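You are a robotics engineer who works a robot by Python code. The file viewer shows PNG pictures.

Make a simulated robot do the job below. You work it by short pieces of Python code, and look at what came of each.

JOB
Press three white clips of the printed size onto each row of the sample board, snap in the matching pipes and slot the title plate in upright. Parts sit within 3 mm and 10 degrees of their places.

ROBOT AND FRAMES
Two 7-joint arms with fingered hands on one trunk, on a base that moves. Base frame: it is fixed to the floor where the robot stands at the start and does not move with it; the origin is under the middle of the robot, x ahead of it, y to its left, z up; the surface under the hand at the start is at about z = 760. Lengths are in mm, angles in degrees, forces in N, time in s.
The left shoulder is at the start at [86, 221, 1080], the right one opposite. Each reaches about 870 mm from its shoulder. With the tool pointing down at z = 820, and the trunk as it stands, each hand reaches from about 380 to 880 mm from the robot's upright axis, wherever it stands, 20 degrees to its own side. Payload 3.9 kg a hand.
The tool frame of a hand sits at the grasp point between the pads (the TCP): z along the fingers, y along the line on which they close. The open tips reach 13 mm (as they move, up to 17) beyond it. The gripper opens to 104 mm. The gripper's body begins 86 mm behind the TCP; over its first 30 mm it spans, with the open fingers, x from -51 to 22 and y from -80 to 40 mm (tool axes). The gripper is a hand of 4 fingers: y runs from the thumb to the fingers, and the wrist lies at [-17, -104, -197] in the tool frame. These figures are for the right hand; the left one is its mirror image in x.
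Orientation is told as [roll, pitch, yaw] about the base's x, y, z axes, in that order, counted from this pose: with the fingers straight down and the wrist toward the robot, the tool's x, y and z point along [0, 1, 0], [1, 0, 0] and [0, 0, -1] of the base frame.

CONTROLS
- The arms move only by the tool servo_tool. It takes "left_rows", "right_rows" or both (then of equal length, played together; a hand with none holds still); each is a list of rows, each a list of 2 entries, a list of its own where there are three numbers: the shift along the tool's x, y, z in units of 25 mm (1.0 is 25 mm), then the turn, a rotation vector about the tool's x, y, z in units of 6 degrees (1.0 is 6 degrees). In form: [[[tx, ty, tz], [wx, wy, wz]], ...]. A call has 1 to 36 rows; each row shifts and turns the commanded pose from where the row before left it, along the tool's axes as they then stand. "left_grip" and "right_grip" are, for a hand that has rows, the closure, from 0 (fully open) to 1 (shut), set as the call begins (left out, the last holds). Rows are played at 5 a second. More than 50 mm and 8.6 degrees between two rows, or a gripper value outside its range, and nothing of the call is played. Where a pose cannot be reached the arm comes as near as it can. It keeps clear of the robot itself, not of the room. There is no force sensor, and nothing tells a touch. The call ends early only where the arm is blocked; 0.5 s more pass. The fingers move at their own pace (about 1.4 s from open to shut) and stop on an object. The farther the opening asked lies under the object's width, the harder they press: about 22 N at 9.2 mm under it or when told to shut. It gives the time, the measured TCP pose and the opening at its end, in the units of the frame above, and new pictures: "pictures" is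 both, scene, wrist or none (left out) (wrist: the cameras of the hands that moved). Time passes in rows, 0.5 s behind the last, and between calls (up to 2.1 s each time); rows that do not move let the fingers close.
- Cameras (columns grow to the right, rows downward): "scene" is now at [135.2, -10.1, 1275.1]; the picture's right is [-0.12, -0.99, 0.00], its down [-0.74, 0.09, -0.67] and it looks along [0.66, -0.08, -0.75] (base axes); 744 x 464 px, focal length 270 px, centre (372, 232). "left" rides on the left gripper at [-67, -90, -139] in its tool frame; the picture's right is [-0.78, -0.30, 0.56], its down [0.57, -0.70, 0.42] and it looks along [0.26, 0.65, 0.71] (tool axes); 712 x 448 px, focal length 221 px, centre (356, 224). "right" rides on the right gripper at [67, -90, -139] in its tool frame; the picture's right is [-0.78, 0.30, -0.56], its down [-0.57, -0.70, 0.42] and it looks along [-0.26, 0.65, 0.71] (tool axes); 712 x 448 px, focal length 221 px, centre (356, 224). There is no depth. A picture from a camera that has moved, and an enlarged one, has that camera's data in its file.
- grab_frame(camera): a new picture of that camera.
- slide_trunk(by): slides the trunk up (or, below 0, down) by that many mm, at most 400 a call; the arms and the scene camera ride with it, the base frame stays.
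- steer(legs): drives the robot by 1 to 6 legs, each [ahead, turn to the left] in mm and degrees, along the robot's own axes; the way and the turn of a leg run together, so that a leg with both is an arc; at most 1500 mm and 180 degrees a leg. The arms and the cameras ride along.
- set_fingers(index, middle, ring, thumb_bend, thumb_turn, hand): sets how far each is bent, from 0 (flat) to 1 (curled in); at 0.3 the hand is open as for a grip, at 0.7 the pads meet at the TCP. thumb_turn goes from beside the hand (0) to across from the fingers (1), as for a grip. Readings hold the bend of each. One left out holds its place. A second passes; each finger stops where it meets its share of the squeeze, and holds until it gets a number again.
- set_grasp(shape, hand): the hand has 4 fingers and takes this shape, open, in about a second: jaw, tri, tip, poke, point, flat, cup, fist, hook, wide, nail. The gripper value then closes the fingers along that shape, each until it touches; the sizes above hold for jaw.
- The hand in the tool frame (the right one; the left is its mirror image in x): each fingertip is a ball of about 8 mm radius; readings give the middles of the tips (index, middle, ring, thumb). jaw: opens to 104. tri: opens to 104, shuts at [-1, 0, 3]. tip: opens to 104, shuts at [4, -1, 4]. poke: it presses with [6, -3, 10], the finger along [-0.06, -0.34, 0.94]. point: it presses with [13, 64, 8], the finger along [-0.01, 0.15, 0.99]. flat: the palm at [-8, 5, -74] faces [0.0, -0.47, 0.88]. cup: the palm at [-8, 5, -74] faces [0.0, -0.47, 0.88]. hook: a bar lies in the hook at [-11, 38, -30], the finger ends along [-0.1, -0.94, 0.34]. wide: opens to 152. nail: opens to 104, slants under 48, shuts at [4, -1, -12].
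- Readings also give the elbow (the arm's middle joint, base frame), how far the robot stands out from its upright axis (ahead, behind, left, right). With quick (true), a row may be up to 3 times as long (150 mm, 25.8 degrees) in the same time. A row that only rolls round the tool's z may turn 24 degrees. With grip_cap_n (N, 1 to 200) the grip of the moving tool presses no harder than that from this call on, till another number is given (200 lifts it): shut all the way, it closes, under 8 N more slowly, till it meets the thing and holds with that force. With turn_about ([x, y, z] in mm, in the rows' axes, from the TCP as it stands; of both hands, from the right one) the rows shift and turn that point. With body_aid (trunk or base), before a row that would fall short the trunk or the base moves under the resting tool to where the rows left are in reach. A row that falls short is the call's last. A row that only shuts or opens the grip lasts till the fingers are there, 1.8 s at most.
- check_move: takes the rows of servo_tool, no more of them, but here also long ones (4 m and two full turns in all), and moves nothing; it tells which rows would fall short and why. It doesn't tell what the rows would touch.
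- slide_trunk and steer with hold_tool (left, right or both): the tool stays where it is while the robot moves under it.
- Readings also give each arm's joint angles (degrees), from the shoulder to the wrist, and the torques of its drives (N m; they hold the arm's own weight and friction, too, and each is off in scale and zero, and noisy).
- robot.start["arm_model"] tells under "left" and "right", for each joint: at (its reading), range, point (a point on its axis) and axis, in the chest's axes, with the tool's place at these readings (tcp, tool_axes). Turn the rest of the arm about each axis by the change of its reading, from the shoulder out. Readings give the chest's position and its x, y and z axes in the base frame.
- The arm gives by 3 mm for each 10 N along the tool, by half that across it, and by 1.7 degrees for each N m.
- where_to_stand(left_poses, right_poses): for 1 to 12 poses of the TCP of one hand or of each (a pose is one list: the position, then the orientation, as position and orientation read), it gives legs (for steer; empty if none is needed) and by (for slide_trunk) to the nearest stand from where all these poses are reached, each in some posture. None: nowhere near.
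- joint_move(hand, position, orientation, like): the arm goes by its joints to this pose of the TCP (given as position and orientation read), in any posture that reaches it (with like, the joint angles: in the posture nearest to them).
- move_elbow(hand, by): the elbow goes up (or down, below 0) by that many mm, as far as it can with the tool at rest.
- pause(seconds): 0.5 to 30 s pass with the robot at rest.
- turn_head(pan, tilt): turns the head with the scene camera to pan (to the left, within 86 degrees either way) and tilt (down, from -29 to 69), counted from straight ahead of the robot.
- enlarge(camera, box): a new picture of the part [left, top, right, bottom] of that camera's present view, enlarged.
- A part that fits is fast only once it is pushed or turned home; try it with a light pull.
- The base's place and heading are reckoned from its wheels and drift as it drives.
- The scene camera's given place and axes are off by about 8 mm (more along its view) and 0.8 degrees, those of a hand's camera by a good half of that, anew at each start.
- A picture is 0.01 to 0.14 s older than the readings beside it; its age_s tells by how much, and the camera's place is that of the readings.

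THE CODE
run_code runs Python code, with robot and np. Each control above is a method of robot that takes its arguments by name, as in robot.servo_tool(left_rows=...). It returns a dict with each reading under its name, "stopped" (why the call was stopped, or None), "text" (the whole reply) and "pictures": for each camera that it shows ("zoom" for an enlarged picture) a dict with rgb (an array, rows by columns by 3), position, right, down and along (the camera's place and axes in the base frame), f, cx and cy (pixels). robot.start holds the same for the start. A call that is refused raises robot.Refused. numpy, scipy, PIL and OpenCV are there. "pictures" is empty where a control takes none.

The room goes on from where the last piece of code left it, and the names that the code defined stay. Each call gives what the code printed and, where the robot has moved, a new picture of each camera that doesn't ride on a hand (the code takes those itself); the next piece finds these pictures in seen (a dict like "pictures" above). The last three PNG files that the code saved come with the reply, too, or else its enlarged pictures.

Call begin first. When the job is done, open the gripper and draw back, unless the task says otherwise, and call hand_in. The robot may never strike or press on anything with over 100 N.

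Request:
begin()

```text
The code runs in /workdir/runs/start0.
time: 0.0
left_position: [533.8, 242.4, 1103.6]
left_orientation: [0.0, 0.0, 0.0]
left_gripper_width: 103.6
left_shape: jaw
left_bend: [0.3, 0.3, 0.3, 0.3, 0.98]
left_fingertips: [[-11.8, 58.6, 2.3], [11.7, 60.7, 3.7], [35.6, 59.4, 0.5], [0.2, -59.4, 1.1]]
left_joint angles: [53.2, 56.3, -7.7, 121.3, 62.4, -115.1, 46.5]
left_joint torques: [15.21, 5.79, 7.09, 0.23, -0.86, 0.5, -0.01]
left_elbow: [287.4, 424.2, 1027.2]
right_position: [533.8, -206.6, 1067.7]
right_orientation: [0.0, -0.1, -0.1]
right_gripper_width: 103.5
right_shape: jaw
right_bend: [0.3, 0.3, 0.3, 0.3, 0.98]
right_fingertips: [[12.6, 59.0, 3.1], [-10.3, 60.3, 3.6], [-35.2, 59.2, 0.2], [-0.1, -60.6, -0.6]]
right_joint angles: [79.0, 89.2, -50.7, 128.8, 82.6, -81.3, 61.6]
right_joint torques: [12.7, 3.95, 7.66, -2.01, -1.29, 0.39, 0.01]
right_elbow: [203.2, -473.4, 1164.1]
trunk travel left (down, up): [-525.0, 415.0]
robot x, y, heading: [-1.3, 2.9, 0.0]
stands out: [612.0, 235.0, 505.0, 543.0]
chest position: [-0.0, 0.9, 1072.0]
chest axes: [[1.0, 0.0, -0.0002], [0.0, 1.0, 0.0], [0.0002, 0.0, 1.0]]
head pan, tilt: [-6.8, 48.2]
at 0 s; pictures: scene
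```

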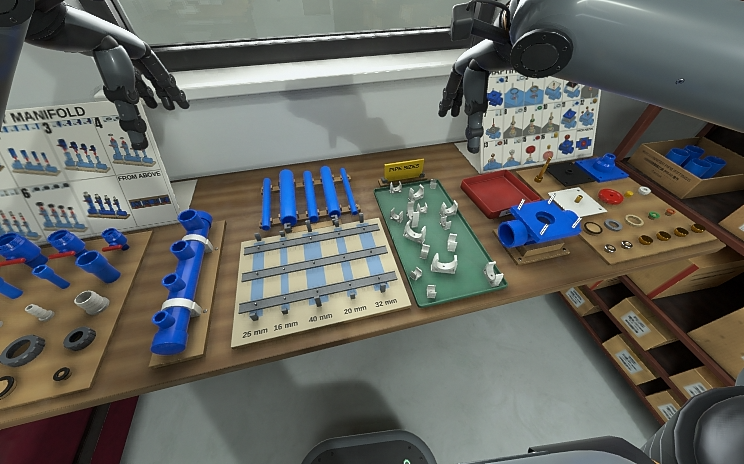

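```python
print(robot.start.keys())
print(robot.start['arm_model'])
from PIL import Image
def save(p,name):
    Image.fromarray(np.asarray(p['rgb']).astype(np.uint8)).save(name)
r=robot.enlarge(camera='scene',box=[220,200,420,360]); save(r['pictures']['zoom'],'a.png')
print({k:v for k,v in r['pictures']['zoom'].items() if k!='rgb'}, r['pictures']['zoom']['rgb'].shape)
r=robot.enlarge(camera='scene',box=[360,150,520,320]); save(r['pictures']['zoom'],'b.png')
r=robot.enlarge(camera='scene',box=[240,150,440,250]); save(r['pictures']['zoom'],'c.png')
```

```text
dict_keys(['stopped', 'text', 'time', 'left_position', 'left_orientation', 'left_gripper_width', 'left_shape', 'left_bend', 'left_fingertips', 'left_joint angles', 'left_joint torques', 'left_elbow', 'right_position', 'right_orientation', 'right_gripper_width', 'right_shape', 'right_bend', 'right_fingertips', 'right_joint angles', 'right_joint torques', 'right_elbow', 'trunk travel left (down, up)', 'robot x, y, heading', 'stands out', 'chest position', 'chest axes', 'head pan, tilt', 'pictures', 'arm_model'])
{'left': {'at': [53.2, 56.32, -7.69, 121.34, 62.4, -115.14, 46.53], 'range': [[-66.0, 170.0], [-23.0, 147.0], [-147.0, 147.0], [2.0, 144.0], [-164.0, 164.0], [-115.0, 115.0], [-172.0, 172.0]], 'point': [[69.8, 153.5, 0.1], [86.3, 220.6, 8.0], [140.2, 284.8, -14.4], [285.6, 425.2, -46.2], [338.0, 367.4, 35.7], [429.7, 257.4, 228.0], [462.8, 257.4, 184.1]], 'axis': [[0.0001, -0.9553, -0.2955], [0.5989, -0.2366, 0.7651], [-0.6212, -0.7403, 0.2572], [0.4209, -0.592, -0.6873], [-0.2416, 0.6572, -0.714], [-0.5798, -0.6877, -0.4369], [-0.6018, 0.0001, 0.7986]], 'slides': [False, False, False, False, False, False, False], 'tcp': [534.1, 240.6, 31.5], 'tool_axes': [[0.0003, 1.0, 0.0001], [1.0, -0.0003, 0.0], [0.0, 0.0001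, -1.0]]}, 'right': {'at': [78.96, 89.18, -50.71, 128.81, 82.62, -81.29, 61.65], 'range': [[-66.0, 170.0], [-23.0, 147.0], [-147.0, 147.0], [2.0, 144.0], [-164.0, 164.0], [-115.0, 115.0], [-172.0, 172.0]], 'point': [[69.8, -153.5, 0.1], [90.0, -218.1, 16.0], [116.3, -298.5, 35.4], [202.9, -474.9, 92.5], [276.6, -394.6, 122.6], [428.1, -222.5, 192.8], [461.2, -222.5, 148.8]], 'axis': [[-0.0001, -0.9553, 0.2955], [-0.1913, -0.2901, -0.9377], [0.3035, -0.926, 0.2245], [-0.443, 0.0715, 0.8937], [0.4671, 0.8692, 0.162], [0.702, -0.476, 0.5298], [0.6022, -0.0005, -0.7984]], 'slides': [False, False, False, False, False, False, False], 'tcp': [532.6, -205.7, -3.7], 'tool_axes': [[0.0013, 1.0, 0.0003], [1.0, -0.0013, 0.0004], [0.0004, 0.0003, -1.0]]}}
{'position': array([ 135.2,  -10.1, 1275.1]), 'right': array([-0.1192, -0.9929,  0.    ]), 'down': array([-0.74  ,  0.0889, -0.6667]), 'along': array([ 0.662 , -0.0795, -0.7453]), 'f': 784.4, 'cx': 522.8, 'cy': 92.8, 'age_s': 0.035} (464, 744, 3)
at 0 s; pictures: a.png, b.png, c.png
```

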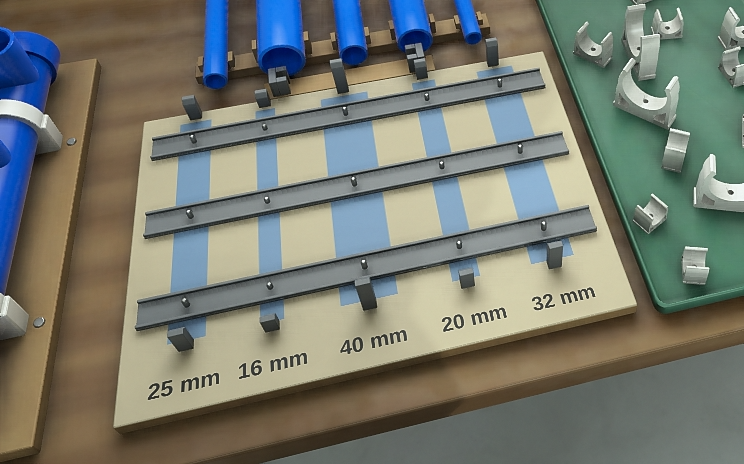

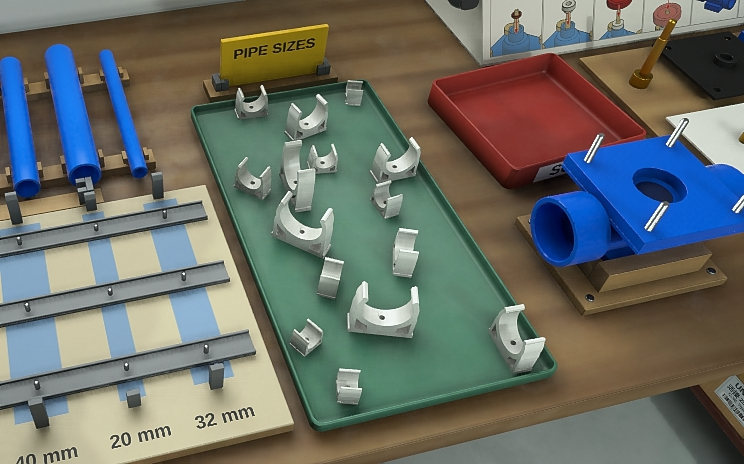

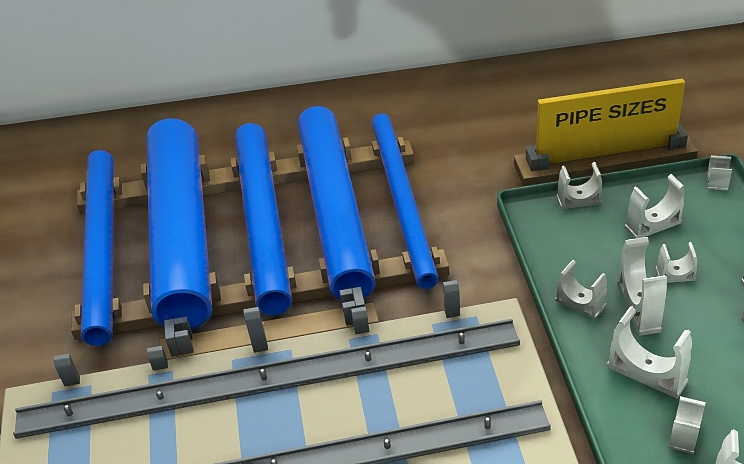

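```python
import cv2, json, pickle
def cam(p): 
    return dict(position=np.array(p['position'],float),right=np.array(p['right'],float),down=np.array(p['down'],float),along=np.array(p['along'],float),f=p['f'],cx=p['cx'],cy=p['cy'])
def ray(p,u,v):
    d=np.array(p['along'])+np.array(p['right'])*(u-p['cx'])/p['f']+np.array(p['down'])*(v-p['cy'])/p['f']
    return d/np.linalg.norm(d)
def bp(p,u,v,z):
    d=ray(p,u,v); o=np.array(p['position']); return o+d*(z-o[2])/d[2]
def proj(p,X):
    X=np.asarray(X,float)-np.array(p['position'])
    w=X@np.array(p['along'])
    return np.stack([p['cx']+p['f']*(X@np.array(p['right']))/w, p['cy']+p['f']*(X@np.array(p['down']))/w],-1)
def zoom(c,box,name=None):
    r=robot.enlarge(camera=c,box=[int(b) for b in box]); p=r['pictures']['zoom']
    if name: save(p,name)
    return p
S0=robot.start['pictures']['scene']
for nm,(u,v) in dict(bl=(231,347),br=(411,305),tr=(379,218),tl=(241,242),tray1=(418,306),tray2=(506,288),tray3=(374,190),tray4=(437,180),plate=(404,177)).items():
    print(nm,bp(S0,u,v,765).round())
z1=zoom('scene',[230,260,354,337],'a.png')
z2=zoom('scene',[270,195,394,272],'b.png')
z3=zoom('scene',[400,230,524,307],'c.png')
```

```text
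bl [338. 226. 765.]
br [ 381. -120.  765.]
tr [636. -89. 765.]
tl [594. 258. 765.]
tray1 [ 377. -133.  765.]
tray2 [ 395. -329.  765.]
tray3 [752. -90. 765.]
tray4 [ 776. -287.  765.]
plate [ 803. -190.  765.]
at 0 s; pictures: a.png, b.png, c.png
```

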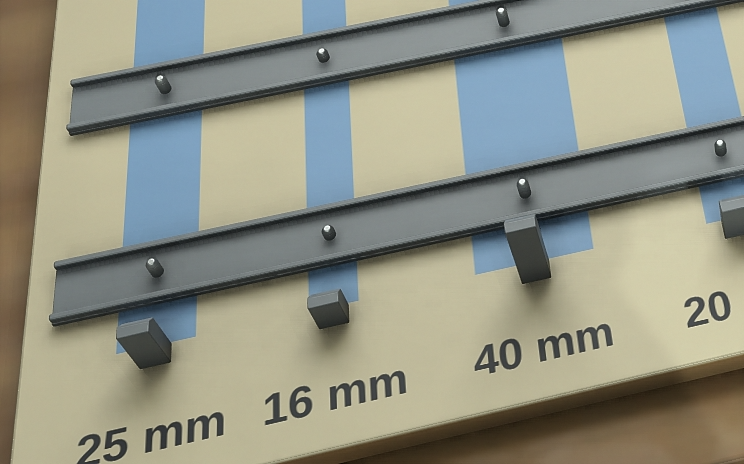

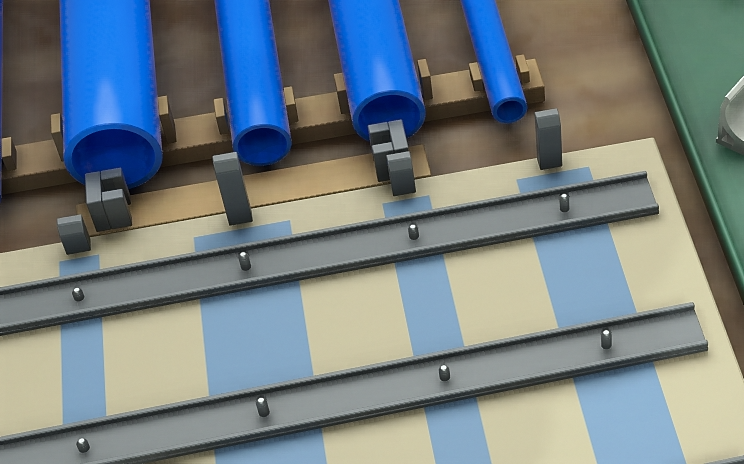

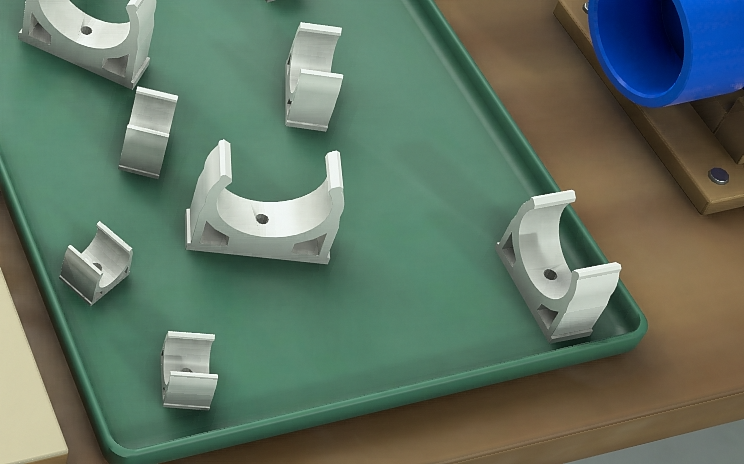

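```python
from scipy.spatial.transform import Rotation as Rot
R0=np.array([[0,1,0],[1,0,0],[0,0,-1]],float).T
def RM(o): return Rot.from_euler('xyz',o,degrees=True).as_matrix()@R0
def OR(R): return Rot.from_matrix(R@R0.T).as_euler('xyz',degrees=True)
ST={'r':robot.start}
def upd(r):
    if 'right_position' in r: ST['r']=r
    if r.get('stopped'): print('STOPPED:',r['stopped'])
    return r
def pose(h='right'):
    r=ST['r']; return np.array(r[h+'_position'],float),RM(r[h+'_orientation'])
def mkrows(p0,Ra,p1,Rb,step=30,rstep=7,n=None):
    rv=Rot.from_matrix(Ra.T@Rb).as_rotvec(degrees=True)
    d=np.array(p1,float)-p0
    if n is None: n=int(max(1,np.ceil(np.linalg.norm(d)/step),np.ceil(np.linalg.norm(rv)/rstep)))
    rows=[];R=Ra.copy()
    for i in range(n):
        rows.append([list(map(float,R.T@d/n/25)),list(map(float,rv/n/6))])
        R=R@Rot.from_rotvec(rv/n,degrees=True).as_matrix()
    return rows
def show(h='right'):
    r=ST['r']
    print('t',r['time'],h,r[h+'_position'],r[h+'_orientation'],'w',r[h+'_gripper_width'],'q',r[h+'_joint angles'],'elb',r[h+'_elbow'])
for sh in ['tip','nail','tri']:
    r=upd(robot.set_grasp(shape=sh,hand='right'))
    print(sh,r['right_bend'],r['right_fingertips'],r['right_gripper_width'])
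    r=upd(robot.servo_tool(right_rows=[[[0,0,0],[0,0,0]]],right_grip=0.7,pictures='wrist'))
    print(sh,r['right_bend'],r['right_fingertips'],r['right_gripper_width'])
    save(r['pictures']['right'],sh+'.png')
print(r['text'])
```

```text
tip [0.32, 0.9, 0.93, 0.3, 0.98] [[12.8, 58.4, 3.2], [-11.3, -3.7, -41.1], [-30.2, -6.0, -50.9], [-0.1, -60.6, -0.6]] 98.3
tip [0.59, 0.93, 0.95, 0.58, 1.0] [[8.5, 21.7, 4.3], [-10.9, -3.1, -45.9], [-30.0, -7.1, -54.1], [-0.1, -25.8, 3.0]] 32.1
nail [0.31, 0.93, 0.95, 0.34, 0.98] [[12.1, 57.8, 2.7], [-10.9, -3.1, -45.9], [-30.0, -7.1, -54.1], [-0.3, -58.4, 1.0]] 103.9
nail [0.7, 0.93, 0.95, 0.5, 1.0] [[9.7, 21.8, -11.4], [-11.2, -3.8, -45.6], [-30.0, -7.1, -54.1], [0.5, -24.1, -13.4]] 32.2
tri [0.31, 0.34, 0.95, 0.36, 0.98] [[11.4, 60.0, 3.0], [-11.1, 54.4, 4.9], [-30.0, -7.1, -54.1], [0.0, -60.0, 2.1]] 92.7
tri [0.58, 0.58, 0.95, 0.58, 1.0] [[9.5, 24.0, 4.1], [-11.9, 23.6, 3.8], [-30.0, -7.1, -54.1], [0.2, -25.5, 2.5]] 30.3
time: 8.6
left_position: [533.7, 242.4, 1103.6]
left_orientation: [0.0, 0.0, 0.0]
left_gripper_width: 103.6
left_shape: jaw
left_bend: [0.3, 0.3, 0.3, 0.3, 0.98]
left_fingertips: [[-11.8, 58.6, 2.3], [11.7, 60.7, 3.7], [35.6, 59.4, 0.5], [0.2, -59.4, 1.1]]
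left_joint angles: [53.2, 56.3, -7.7, 121.3, 62.4, -115.1, 46.5]
left_joint torques: [15.17, 5.74, 7.16, 0.16, -0.86, 0.5, 0.0]
left_elbow: [287.4, 424.2, 1027.2]
right_position: [533.8, -206.6, 1067.7]
right_orientation: [0.0, -0.1, -0.1]
right_gripper_width: 30.3
right_shape: tri
right_bend: [0.58, 0.58, 0.95, 0.58, 1.0]
right_fingertips: [[9.5, 24.0, 4.1], [-11.9, 23.6, 3.8], [-30.0, -7.1, -54.1], [0.2, -25.5, 2.5]]
right_joint angles: [79.0, 89.2, -50.7, 128.8, 82.6, -81.3, 61.6]
right_joint torques: [12.6, 3.83, 7.78, -2.04, -1.25, 0.37, 0.0]
right_elbow: [203.2, -473.4, 1164.1]
right joints allow a turn about the tool's z of: [150.0, -150.0]
trunk travel left (down, up): [-525.0, 415.0]
robot x, y, heading: [-1.3, 2.9, 0.0]
stands out: [612.0, 235.0, 505.0, 543.0]
chest position: [-0.0, 0.9, 1072.0]
chest axes: [[1.0, 0.0, -0.0002], [0.0, 1.0, 0.0], [0.0002, 0.0, 1.0]]
head pan, tilt: [-6.8, 48.2]
at 9 s; pictures: scene, tip.png, nail.png, tri.png
```

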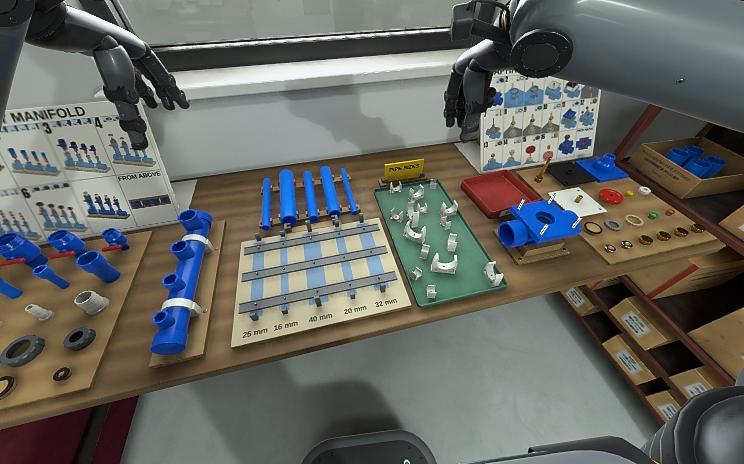

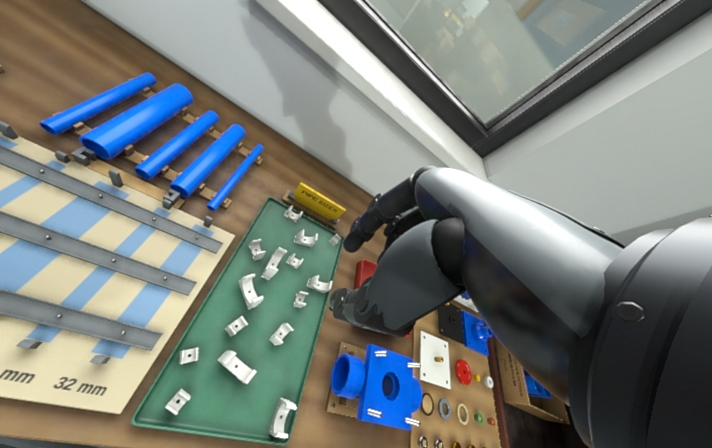

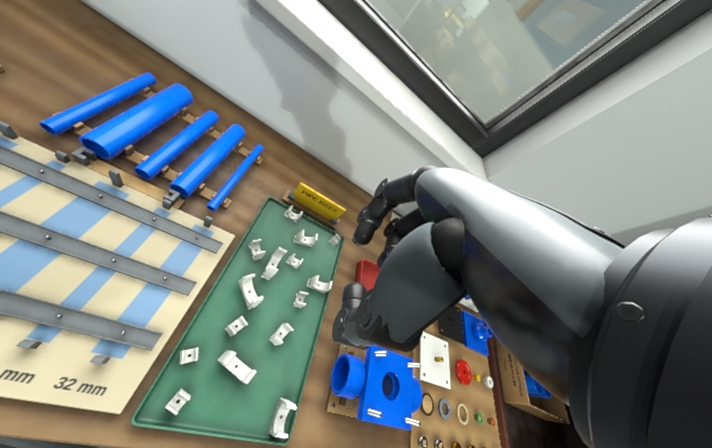

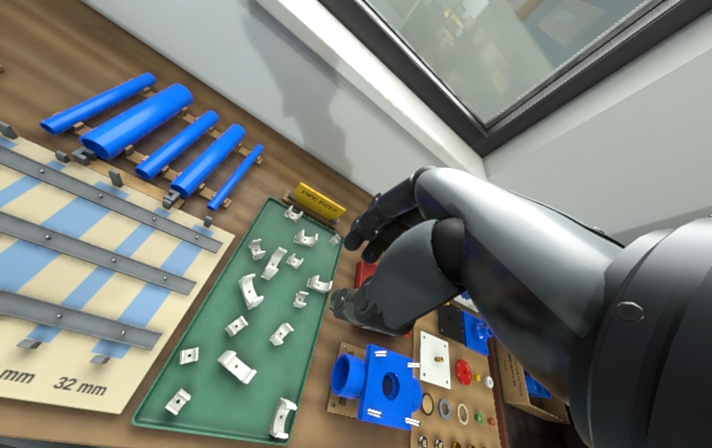

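```python
r=upd(robot.set_grasp(shape='tip',hand='right'))
for p in [(420,190,800),(580,210,800),(450,-70,800),(600,-50,800),(420,-160,790),(740,-260,790),(430,-310,790)]:
  for yaw in [0,45,97,135]:
    p0,Ra=pose()
    rows=mkrows(p0,Ra,p,RM([0,0,yaw]),n=12)
    c=robot.check_move(right_rows=rows)
    print(p,yaw,c['text'].replace('\n',' | ')[:400])
print(c.keys())
```

```text
(420, 190, 800) 0 every row is in reach | right fingertips at the last pose, as now bent (base frame): [[475.0, 203.0, 797.0], [415.0, 179.0, 846.0], [411.0, 160.0, 855.0], [358.0, 190.0, 800.0]]
(420, 190, 800) 45 every row is in reach | right fingertips at the last pose, as now bent (base frame): [[450.0, 240.0, 797.0], [424.0, 181.0, 846.0], [435.0, 165.0, 855.0], [376.0, 148.0, 800.0]]
(420, 190, 800) 97 every row is in reach | right fingertips at the last pose, as now bent (base frame): [[400.0, 246.0, 797.0], [430.0, 189.0, 846.0], [449.0, 188.0, 855.0], [426.0, 131.0, 800.0]]
(420, 190, 800) 135 every row is in reach | right fingertips at the last pose, as now bent (base frame): [[370.0, 223.0, 797.0], [428.0, 197.0, 846.0], [445.0, 207.0, 855.0], [461.0, 149.0, 800.0]]
(580, 210, 800) 0 every row is in reach | right fingertips at the last pose, as now bent (base frame): [[635.0, 223.0, 797.0], [575.0, 200.0, 846.0], [571.0, 181.0, 855.0], [518.0, 211.0, 800.0]]
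(580, 210, 800) 45 every row is in reach | right fingertips at the last pose, as now bent (base frame): [[610.0, 260.0, 797.0], [584.0, 201.0, 846.0], [595.0, 185.0, 855.0], [536.0, 169.0, 800.0]]
(580, 210, 800) 97 every row is in reach | right fingertips at the last pose, as now bent (base frame): [[560.0, 266.0, 797.0], [590.0, 209.0, 846.0], [609.0, 208.0, 855.0], [586.0, 152.0, 800.0]]
(580, 210, 800) 135 right hand would fall short: row 12 (row 12: the arm is stretched; short by 41.0 mm and 11.0 degrees; no clear posture reaches the last pose from here; it does with the base 200.0 mm ahead and 0.0 to the left; it does with the tool turned by [21.0, -21.0, 0.0] degrees about the base axes; with body_aid the robot looks for a place from which the rows are in reach) | right fingertips at the last pos
(450, -70, 800) 0 every row is in reach | right fingertips at the last pose, as now bent (base frame): [[506.0, -57.0, 797.0], [446.0, -80.0, 846.0], [442.0, -99.0, 855.0], [389.0, -69.0, 800.0]]
(450, -70, 800) 45 every row is in reach | right fingertips at the last pose, as now bent (base frame): [[480.0, -20.0, 797.0], [454.0, -79.0, 846.0], [465.0, -95.0, 855.0], [406.0, -112.0, 800.0]]
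(450, -70, 800) 97 every row is in reach | right fingertips at the last pose, as now bent (base frame): [[429.0, -14.0, 797.0], [460.0, -71.0, 846.0], [479.0, -72.0, 855.0], [456.0, -129.0, 800.0]]
(450, -70, 800) 135 every row is in reach | right fingertips at the last pose, as now bent (base frame): [[400.0, -37.0, 797.0], [459.0, -63.0, 846.0], [475.0, -53.0, 855.0], [491.0, -111.0, 800.0]]
(600, -50, 800) 0 every row is in reach | right fingertips at the last pose, as now bent (base frame): [[656.0, -36.0, 797.0], [596.0, -59.0, 846.0], [592.0, -78.0, 855.0], [539.0, -48.0, 800.0]]
(600, -50, 800) 45 every row is in reach | right fingertips at the last pose, as now bent (base frame): [[630.0, 0.0, 797.0], [604.0, -59.0, 846.0], [615.0, -75.0, 855.0], [556.0, -91.0, 800.0]]
(600, -50, 800) 97 every row is in reach | right fingertips at the last pose, as now bent (base frame): [[580.0, 6.0, 797.0], [610.0, -51.0, 846.0], [629.0, -52.0, 855.0], [606.0, -108.0, 800.0]]
(600, -50, 800) 135 every row is in reach | right fingertips at the last pose, as now bent (base frame): [[550.0, -17.0, 797.0], [608.0, -43.0, 846.0], [625.0, -33.0, 855.0], [641.0, -91.0, 800.0]]
(420, -160, 790) 0 every row is in reach | right fingertips at the last pose, as now bent (base frame): [[476.0, -147.0, 787.0], [416.0, -170.0, 836.0], [412.0, -189.0, 845.0], [359.0, -159.0, 790.0]]
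(420, -160, 790) 45 every row is in reach | right fingertips at the last pose, as now bent (base frame): [[450.0, -110.0, 787.0], [424.0, -169.0, 836.0], [435.0, -185.0, 845.0], [376.0, -201.0, 790.0]]
(420, -160, 790) 97 every row is in reach | right fingertips at the last pose, as now bent (base frame): [[400.0, -104.0, 787.0], [430.0, -161.0, 836.0], [449.0, -162.0, 845.0], [426.0, -218.0, 790.0]]
(420, -160, 790) 135 every row is in reach | right fingertips at the last pose, as now bent (base frame): [[370.0, -127.0, 787.0], [428.0, -153.0, 836.0], [445.0, -143.0, 845.0], [461.0, -201.0, 790.0]]
(740, -260, 790) 0 every row is in reach | right fingertips at the last pose, as now bent (base frame): [[796.0, -246.0, 786.0], [736.0, -269.0, 835.0], [732.0, -288.0, 844.0], [679.0, -258.0, 789.0]]
(740, -260, 790) 45 every row is in reach | right fingertips at the last pose, as now bent (base frame): [[770.0, -210.0, 786.0], [744.0, -269.0, 835.0], [755.0, -285.0, 844.0], [696.0, -301.0, 789.0]]
(740, -260, 790) 97 right hand would fall short: row 11, 12 (row 11: the arm is stretched; short by 20.0 mm and 5.0 degrees; no clear posture reaches the last pose from here; it does with the base 100.0 mm ahead and 0.0 to the left and the trunk moved by -150.0; with body_aid the robot looks for a place from which the rows are in reach) | right fingertips at the last pose, as now bent (base frame): [[720.0, -204.0, 7
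(740, -260, 790) 135 right hand would fall short: row 10, 11, 12 (row 10: the arm is stretched; short by 32.0 mm and 12.0 degrees; no clear posture reaches the last pose from here; it does with the base 200.0 mm ahead and 0.0 to the left; with body_aid the robot looks for a place from which the rows are in reach) | right fingertips at the last pose, as now bent (base frame): [[690.0, -227.0, 786.0], [749.0, -253.0, 83
(430, -310, 790) 0 every row is in reach | right fingertips at the last pose, as now bent (base frame): [[485.0, -297.0, 787.0], [425.0, -320.0, 836.0], [421.0, -339.0, 845.0], [368.0, -309.0, 790.0]]
(430, -310, 790) 45 every row is in reach | right fingertips at the last pose, as now bent (base frame): [[460.0, -260.0, 787.0], [434.0, -319.0, 836.0], [445.0, -335.0, 845.0], [386.0, -352.0, 790.0]]
(430, -310, 790) 97 every row is in reach | right fingertips at the last pose, as now bent (base frame): [[410.0, -254.0, 787.0], [440.0, -311.0, 836.0], [459.0, -312.0, 845.0], [436.0, -369.0, 790.0]]
(430, -310, 790) 135 every row is in reach | right fingertips at the last pose, as now bent (base frame): [[380.0, -277.0, 787.0], [439.0, -304.0, 836.0], [455.0, -293.0, 845.0], [471.0, -352.0, 790.0]]
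dict_keys(['stopped', 'text', 'every row is in reach', 'right fingertips at the last pose, as now bent (base frame)', 'pictures'])
at 13 s; pictures: scene
```

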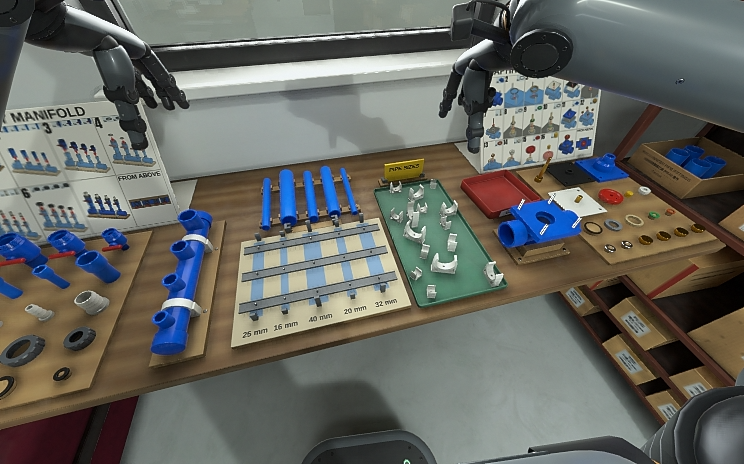

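```python
CMD={}
def go(p,o,h='right',step=30,rstep=7,n=None,grip=None,pics=None,hold=0,base='meas',**kw):
    p0,Ra=pose(h) if (base=='meas' or h not in CMD) else CMD[h]
    Rb=RM(o) if np.ndim(o)==1 else np.array(o)
    rows=mkrows(p0,Ra,p,Rb,step,rstep,n)+[[[0,0,0],[0,0,0]]]*hold
    for i in range(0,len(rows),36):
        a={h+'_rows':rows[i:i+36]}; a.update(kw)
        if grip is not None: a[h+'_grip']=grip
        if pics and i+36>=len(rows): a['pictures']=pics
        r=upd(robot.servo_tool(**a))
        if r.get('stopped'): break
    CMD[h]=(np.array(p,float),Rb)
    return r
r=go([560,-100,980],[0,0,0],grip=0.6); show()
r=go([540,-20,900],[0,0,0],pics='wrist'); show(); save(r['pictures']['right'],'a.png')
print(r['text'])
p=r['pictures']['right']; print({k:v for k,v in p.items() if k!='rgb'})
```

```text
t 16.6 right [559.1, -100.5, 978.8] [0.0, -0.1, -0.1] w 42.1 q [77.2, 67.3, -61.9, 126.1, 62.7, -83.7, 76.7] elb [294.7, -421.6, 1116.7]
t 17.9 right [540.9, -16.0, 901.2] [-0.1, -0.1, -0.1] w 42.1 q [76.2, 52.5, -72.1, 124.1, 50.0, -85.9, 89.1] elb [337.8, -371.8, 1078.3]
time: 17.9
left_position: [534.0, 242.8, 1103.4]
left_orientation: [0.0, 0.0, 0.0]
left_gripper_width: 103.6
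left_shape: jaw
left_bend: [0.3, 0.3, 0.3, 0.3, 0.98]
left_fingertips: [[-11.8, 58.6, 2.3], [11.7, 60.7, 3.7], [35.6, 59.4, 0.5], [0.2, -59.4, 1.1]]
left_joint angles: [53.5, 56.3, -7.7, 121.1, 62.5, -115.3, 46.5]
left_joint torques: [14.68, 5.63, 7.34, 0.12, -0.8, 0.54, -0.01]
left_elbow: [282.9, 425.5, 1022.9]
right_position: [540.9, -16.0, 901.2]
right_orientation: [-0.1, -0.1, -0.1]
right_gripper_width: 42.1
right_shape: tip
right_bend: [0.55, 0.93, 0.95, 0.54, 1.0]
right_fingertips: [[8.8, 28.1, 3.8], [-11.1, -3.0, -45.0], [-30.0, -7.1, -54.1], [0.2, -30.3, 3.1]]
right_joint angles: [76.2, 52.5, -72.1, 124.1, 50.0, -85.9, 89.1]
right_joint torques: [15.74, 3.94, 8.95, 1.46, -1.36, 0.18, -0.03]
right_elbow: [337.8, -371.8, 1078.3]
right joints allow a turn about the tool's z of: [120.0, -240.0]
trunk travel left (down, up): [-525.0, 415.0]
robot x, y, heading: [-1.3, 2.9, 0.0]
stands out: [612.0, 235.0, 505.0, 434.0]
chest position: [0.4, -0.5, 1070.5]
chest axes: [[1.0, 0.0001, -0.0002], [-0.0001, 1.0, -0.0003], [0.0002, 0.0003, 1.0]]
head pan, tilt: [-6.8, 48.2]
{'position': array([ 450.6,   49.2, 1041.9]), 'right': array([ 0.2957, -0.7755,  0.5578]), 'down': array([-0.7027, -0.5721, -0.4229]), 'along': array([ 0.6472, -0.2669, -0.714 ]), 'f': 221.4, 'cx': 356.0, 'cy': 224.0, 'age_s': 0.042}
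at 18 s; pictures: scene, a.png
```

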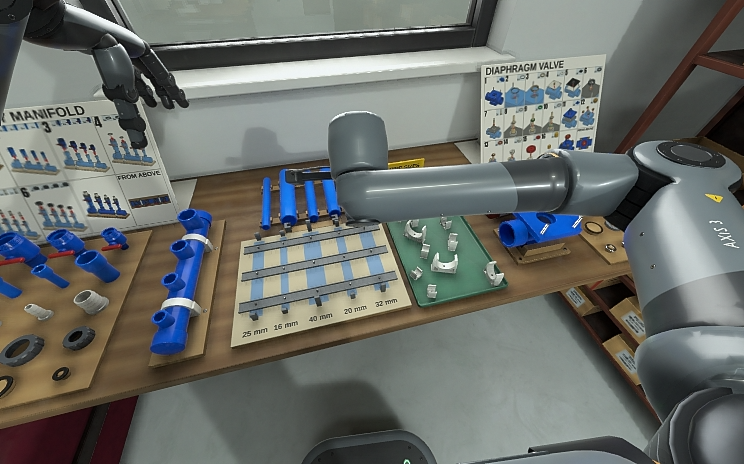

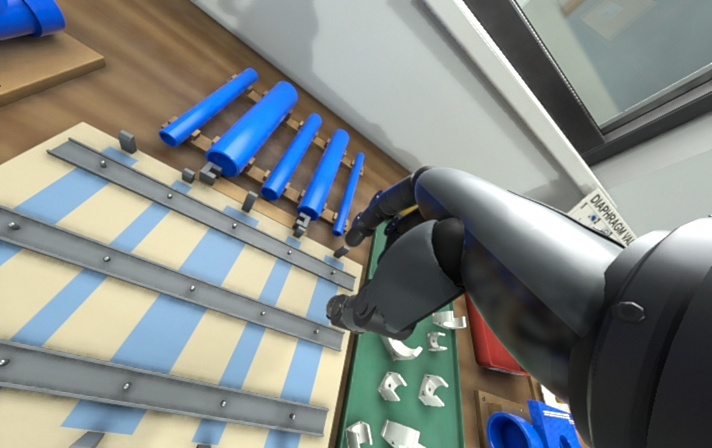

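```python
r=upd(robot.pause(seconds=1)); show()
r=upd(robot.pause(seconds=1)); show()
Z=[[0,0,0],[0,0,0]]
r=upd(robot.servo_tool(right_rows=[Z])); show()
r=upd(robot.servo_tool(right_rows=[Z])); show()
r=upd(robot.servo_tool(right_rows=[[[0.2,0,0],[0,0,0]]])); show()
r=upd(robot.servo_tool(right_rows=[Z])); show()
r=upd(robot.servo_tool(right_rows=[[[-0.2,0,0],[0,0,0]]])); show()
r=upd(robot.servo_tool(right_rows=[Z])); show()
r=upd(robot.servo_tool(right_rows=[[[0.0,0.04,0],[0,0,0]]])); show()
r=upd(robot.servo_tool(right_rows=[[[0.0,0.04,0],[0,0,0]]])); show()
r=upd(robot.servo_tool(right_rows=[[[0.0,0.04,0],[0,0,0]]])); show()
r=upd(robot.servo_tool(right_rows=[Z])); show()
```

```text
t 18.9 right [540.8, -16.5, 901.4] [0.0, -0.1, -0.1] w 42.1 q [76.1, 52.6, -72.0, 124.2, 50.0, -85.8, 89.0] elb [336.6, -372.2, 1076.5]
t 19.9 right [540.8, -16.5, 901.4] [0.0, -0.1, -0.1] w 42.1 q [76.1, 52.6, -72.0, 124.2, 50.0, -85.8, 89.0] elb [336.6, -372.2, 1076.5]
t 20.1 right [540.8, -16.5, 901.4] [0.0, -0.1, -0.1] w 42.1 q [76.1, 52.6, -72.0, 124.2, 50.0, -85.8, 89.0] elb [336.6, -372.2, 1076.5]
t 20.4 right [540.8, -16.5, 901.4] [0.0, -0.1, -0.1] w 42.1 q [76.1, 52.6, -72.0, 124.2, 50.0, -85.8, 89.0] elb [336.6, -372.2, 1076.5]
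t 21.0 right [539.8, -14.5, 902.1] [0.0, -0.1, -0.1] w 42.1 q [76.4, 51.8, -72.1, 123.8, 49.9, -86.1, 89.3] elb [338.2, -366.3, 1077.7]
t 21.2 right [539.8, -14.8, 902.2] [0.0, -0.1, -0.1] w 42.1 q [76.4, 51.8, -72.1, 123.8, 49.9, -86.1, 89.3] elb [338.2, -366.3, 1077.7]
t 21.9 right [539.0, -17.4, 902.0] [0.0, -0.1, -0.1] w 42.1 q [77.6, 53.2, -72.8, 124.4, 51.1, -85.3, 89.5] elb [337.0, -371.8, 1082.6]
t 22.2 right [540.1, -18.2, 902.1] [0.0, -0.1, -0.1] w 42.1 q [77.6, 53.2, -72.8, 124.5, 51.1, -85.3, 89.5] elb [337.0, -371.8, 1082.6]
t 22.7 right [540.5, -18.0, 901.5] [0.0, -0.1, -0.1] w 42.1 q [77.6, 53.1, -72.8, 124.2, 51.1, -85.2, 89.3] elb [337.0, -371.8, 1082.6]
t 23.4 right [541.7, -18.5, 903.0] [0.0, -0.1, -0.1] w 42.1 q [77.6, 53.1, -72.7, 124.0, 51.2, -85.2, 89.2] elb [337.0, -371.8, 1082.6]
t 23.7 right [542.9, -19.1, 904.0] [0.0, -0.1, -0.1] w 42.1 q [77.6, 53.1, -72.7, 124.1, 51.1, -85.1, 89.2] elb [337.0, -371.8, 1082.6]
t 24.0 right [542.8, -19.1, 904.0] [0.0, -0.1, -0.1] w 42.1 q [77.6, 53.1, -72.7, 124.1, 51.1, -85.1, 89.2] elb [337.0, -371.8, 1082.6]
at 24 s; pictures: scene
```

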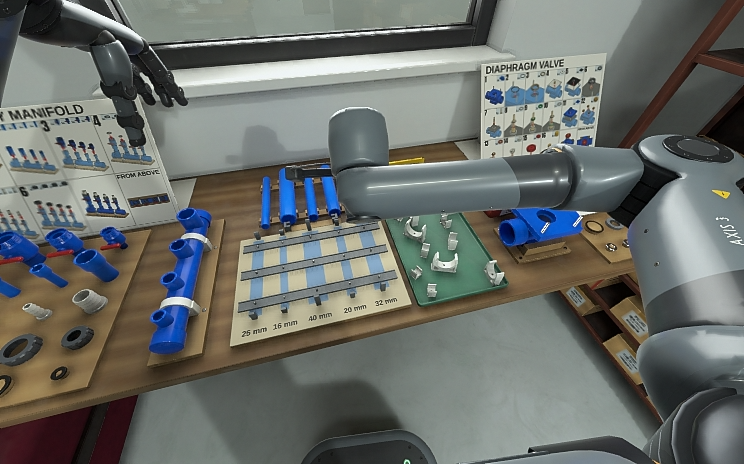

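```python
print(ST['r']['text'])
def hires(c='right',box=None,s=3):
    """stitched enlargement of box (in base px) at scale s"""
    W,H=(744,464) if c=='scene' else (712,448)
    if box is None: box=[0,0,W,H]
    tw,th=int(W/s),int(H/s)
    x0,y0,x1,y1=[int(round(b)) for b in box]
    x0=max(0,x0);y0=max(0,y0);x1=min(W,x1);y1=min(H,y1)
    out=np.zeros((int((y1-y0)*s),int((x1-x0)*s),3),np.uint8)
    f0=270.0 if c=='scene' else 221.4
    res=None
    for ty in range(y0,y1,th-2):
        for tx in range(x0,x1,tw-2):
            ax=min(tx,W-tw);ay=min(ty,H-th)
            p=zoom(c,[ax,ay,ax+tw,ay+th])
            if res is None:
                res=cam(p); res['f']=f0*s; res['cx']=(W/2-x0)*s; res['cy']=(H/2-y0)*s
            k=res['f']/p['f']
            # pixel-edge convention (cx measured from left edge)
            M=np.array([[k,0,res['cx']-0.5-k*(p['cx']-0.5)],[0,k,res['cy']-0.5-k*(p['cy']-0.5)]])
            w=cv2.warpAffine(np.asarray(p['rgb']),M,out.shape[1::-1],flags=cv2.INTER_LINEAR,borderMode=cv2.BORDER_REPLICATE)
            m=cv2.warpAffine(np.ones(p['rgb'].shape[:2],np.uint8),M,out.shape[1::-1],flags=cv2.INTER_NEAREST)>0
            out[m]=w[m]
    res['rgb']=out; res['r']={k:v for k,v in ST['r'].items() if k not in('pictures','text','arm_model')}
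    return res
import time
t=time.time()
p=zoom('right',[100,200,337,349]); print({k:v for k,v in p.items() if k!='rgb'},p['rgb'].shape)
H1=hires('right',[0,60,400,448],3); print(time.time()-t); save(H1,'a.png')
```

```text
time: 24.0
left_position: [534.0, 242.5, 1103.4]
left_orientation: [0.0, 0.0, 0.0]
left_gripper_width: 103.6
left_shape: jaw
left_bend: [0.3, 0.3, 0.3, 0.3, 0.98]
left_fingertips: [[-11.8, 58.6, 2.3], [11.7, 60.7, 3.7], [35.6, 59.4, 0.5], [0.2, -59.4, 1.1]]
left_joint angles: [54.1, 56.3, -7.8, 120.8, 62.7, -115.5, 46.5]
left_joint torques: [15.26, 5.54, 7.08, 0.12, -0.87, 0.48, -0.02]
left_elbow: [288.4, 423.0, 1023.0]
right_position: [542.8, -19.1, 904.0]
right_orientation: [0.0, -0.1, -0.1]
right_gripper_width: 42.1
right_shape: tip
right_bend: [0.55, 0.93, 0.95, 0.54, 1.0]
right_fingertips: [[8.8, 28.1, 3.8], [-11.1, -3.0, -45.0], [-30.0, -7.1, -54.1], [0.2, -30.3, 3.1]]
right_joint angles: [77.6, 53.1, -72.7, 124.1, 51.1, -85.1, 89.2]
right_joint torques: [16.18, 3.77, 8.66, 1.04, -1.34, 0.09, 0.0]
right_elbow: [337.0, -371.8, 1082.6]
right joints allow a turn about the tool's z of: [120.0, -240.0]
trunk travel left (down, up): [-520.0, 420.0]
robot x, y, heading: [-1.3, 2.9, 0.0]
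stands out: [612.0, 235.0, 504.0, 435.0]
chest position: [0.4, -0.7, 1067.0]
chest axes: [[1.0, 0.0, -0.0002], [0.0, 1.0, -0.0001], [0.0002, 0.0001, 1.0]]
head pan, tilt: [-6.8, 48.2]
{'position': array([ 452.5,   49. , 1043.3]), 'right': array([ 0.2963, -0.7762,  0.5566]), 'down': array([-0.7016, -0.5722, -0.4246]), 'along': array([ 0.648 , -0.2647, -0.7142]), 'f': 665.0, 'cx': 769.1, 'cy': 72.3, 'age_s': 0.041} (448, 712, 3)
5.718777656555176
at 24 s; pictures: a.png
```

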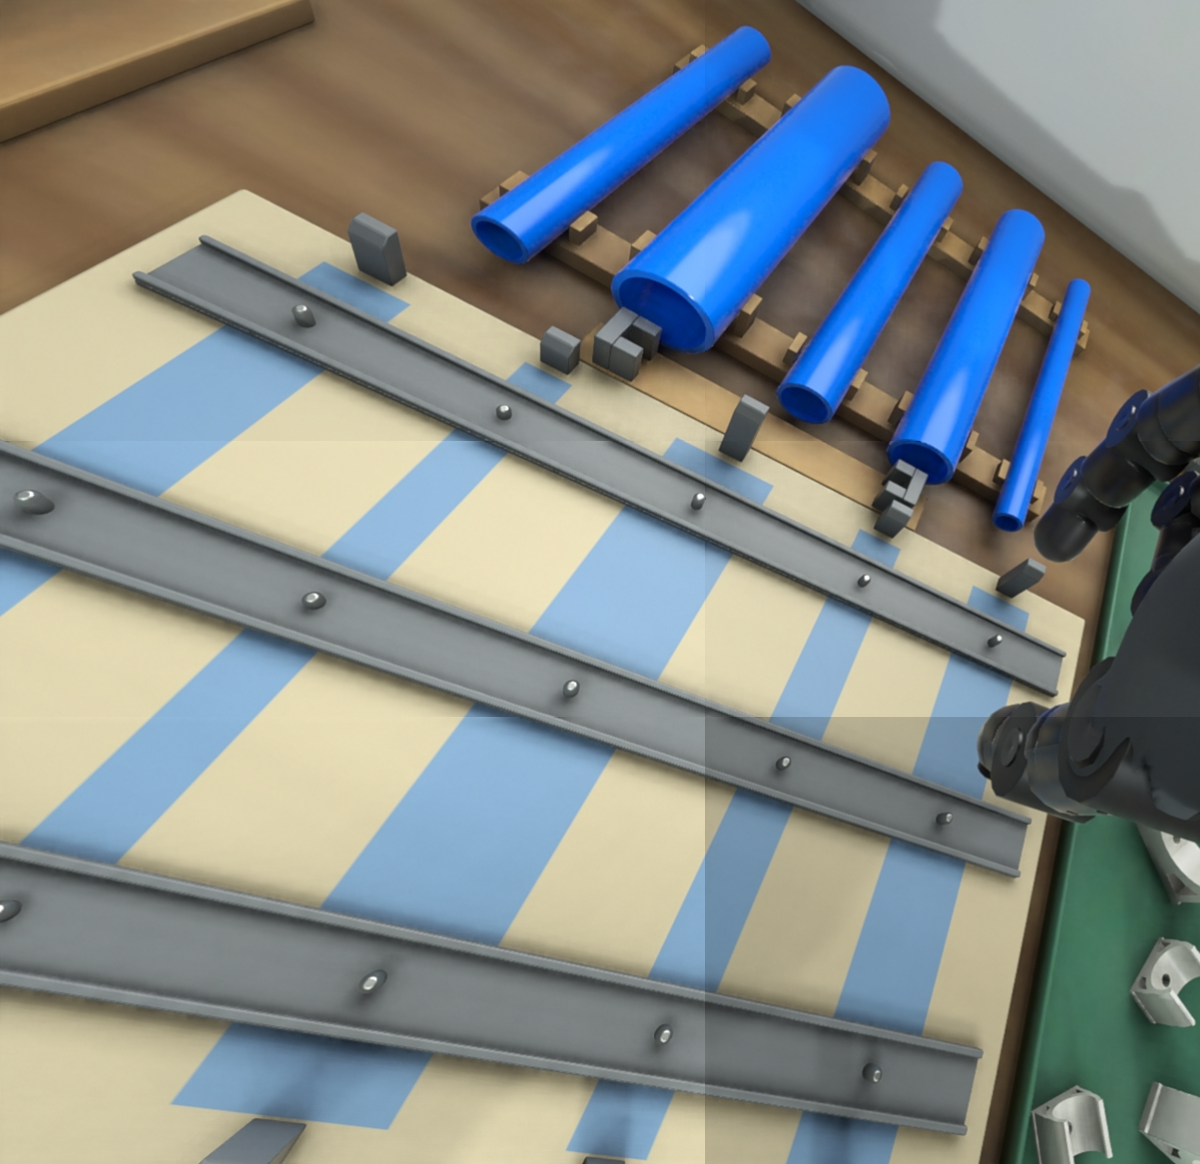

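```python
V=[H1]
def view(p,o,box=[0,60,470,448],s=3,**kw):
    go(p,o,base='cmd',**kw); upd(robot.pause(seconds=1.0)); show()
    return hires('right',box,s)
CMD['right']=(np.array([543.9,-19.5,901.2]),RM([0,0,0]))
for p,o in [([520,60,880],[0,0,0]),([520,60,880],[0,0,50]),([530,60,880],[0,0,97]),([560,0,930],[0,0,97]),([540,100,860],[0,0,120])]:
    V.append(view(p,o)); print(p,o,ST['r']['chest position'])
def sheet(imgs,name,cols=3,w=700):
    ims=[cv2.resize(np.asarray(i),(w,int(w*i.shape[0]/i.shape[1])),interpolation=cv2.INTER_AREA) for i in imgs]
    h=max(i.shape[0] for i in ims); rows=(len(ims)+cols-1)//cols
    out=np.zeros((rows*h,cols*w,3),np.uint8)
    for k,i in enumerate(ims): out[(k//cols)*h:(k//cols)*h+i.shape[0],(k%cols)*w:(k%cols+1)*w]=i
    Image.fromarray(out).save(name)
sheet([v['rgb'] for v in V],'a.png',3,600)
```

```text
t 26.1 right [517.6, 60.4, 880.6] [0.0, -0.1, -0.1] w 42.1 q [80.6, 38.6, -76.8, 118.4, 48.3, -89.8, 97.2] elb [369.4, -302.8, 1069.3]
[520, 60, 880] [0, 0, 0] [0.3, 0.1, 1066.1]
t 29.0 right [518.4, 59.2, 880.7] [0.1, 0.1, 50.0] w 42.1 q [78.5, 50.9, -74.4, 119.4, 63.9, -56.0, 42.3] elb [341.5, -362.7, 1079.4]
[520, 60, 880] [0, 0, 50] [-0.4, 1.1, 1064.9]
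t 31.7 right [529.4, 60.8, 880.1] [0.1, 0.0, 97.2] w 42.1 q [78.6, 43.6, -65.4, 98.4, 107.0, -62.0, -31.4] elb [355.7, -330.3, 1073.9]
[530, 60, 880] [0, 0, 97] [-0.4, -1.1, 1064.4]
t 33.7 right [559.5, -1.2, 931.8] [0.1, 0.0, 97.2] w 42.1 q [78.5, 49.4, -59.5, 94.4, 113.2, -70.4, -38.6] elb [345.6, -354.6, 1093.3]
[560, 0, 930] [0, 0, 97] [0.6, 0.7, 1073.4]
t 36.1 right [538.0, 98.6, 860.8] [0.0, 0.0, 120.3] w 42.1 q [79.5, 27.2, -63.0, 76.9, 112.8, -76.2, -59.2] elb [375.8, -250.7, 1054.7]
[540, 100, 860] [0, 0, 120] [-0.0, -0.9, 1071.0]
at 36 s; pictures: scene, a.png
```

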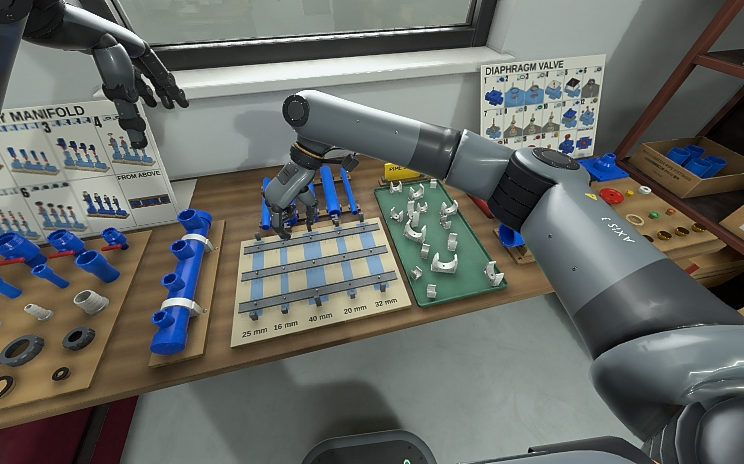

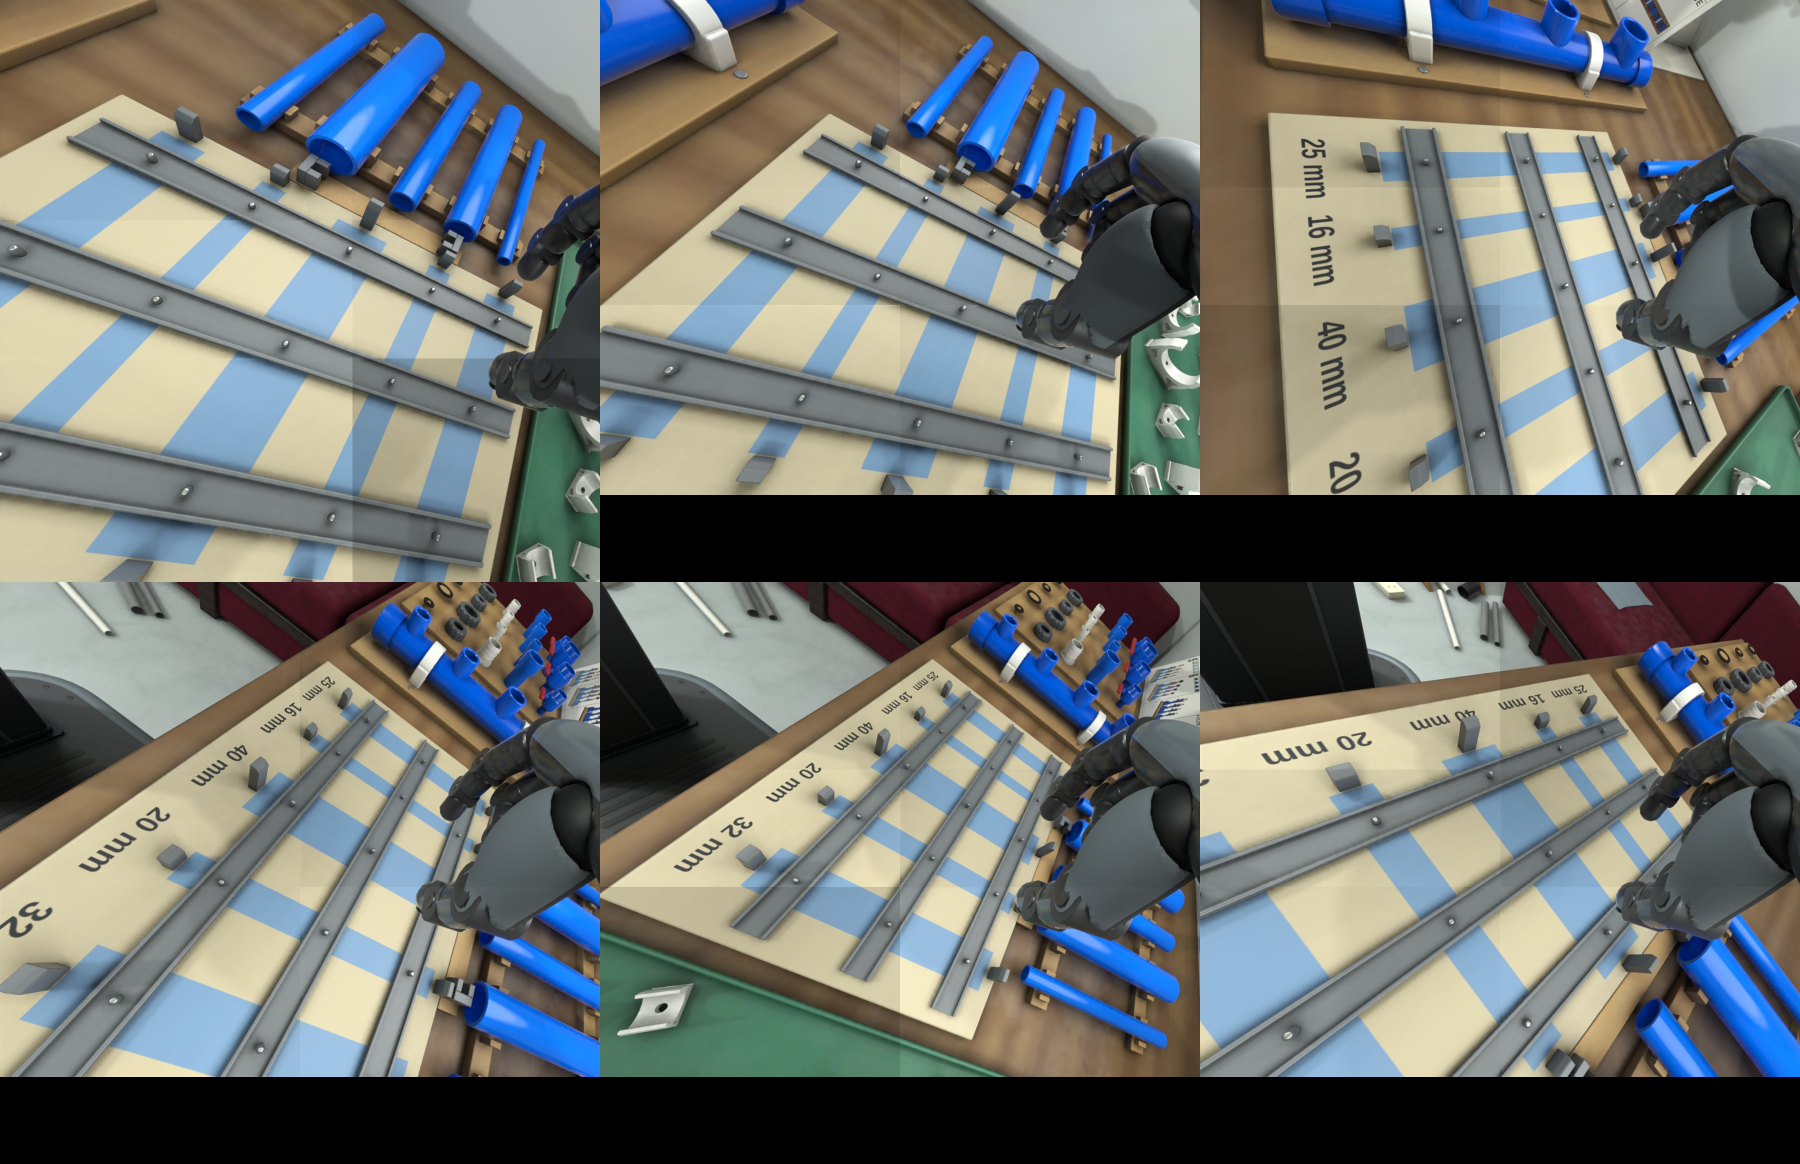

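```python
from scipy.optimize import least_squares
init={(2,0):(300,311),(2,1):(504,409),(2,2):(699,497),(2,3):(866,578),(2,4):(998,638),(1,0):(26,496),(1,1):(313,598),(1,2):(572,687),(1,3):(785,762),(1,4):(947,818),(0,2):(370,983),(0,3):(665,1035),(0,4):(874,1074)}
for k,(u,v) in init.items(): print(k,bp(H1,u,v,778).round(1))
P={k:bp(H1,u,v,778) for k,(u,v) in init.items()}
for j in (0,1): P[(0,j)]=2*P[(1,j)]-P[(2,j)]
def crop(p,uv,r=30,s=3):
    M=np.array([[s,0,s*(r-uv[0]+0.5)-0.5],[0,s,s*(r-uv[1]+0.5)-0.5]],float)
    return cv2.warpAffine(p['rgb'],M,(2*r*s,2*r*s),flags=cv2.INTER_CUBIC)
rowsI=[]
for v in V:
    rowsI.append(np.hstack([crop(v,proj(v,P[(i,j)]),30,2) for i in range(3) for j in range(5)]))
Image.fromarray(np.vstack(rowsI)).save('a.png')
```

```text
(2, 0) [558.6 217.5 778. ]
(2, 1) [565.8 158.  778. ]
(2, 2) [576.1  90.9 778. ]
(2, 3) [584.5  20.  778. ]
(2, 4) [594.2 -45.5 778. ]
(1, 0) [482.4 207.4 778. ]
(1, 1) [489.9 147.7 778. ]
(1, 2) [499.2  80.1 778. ]
(1, 3) [508.3   9.7 778. ]
(1, 4) [517.2 -55.7 778. ]
(0, 2) [422.6  70.1 778. ]
(0, 3) [ 4.325e+02 -6.000e-01  7.780e+02]
(0, 4) [441.2 -65.6 778. ]
at 36 s; pictures: a.png
```

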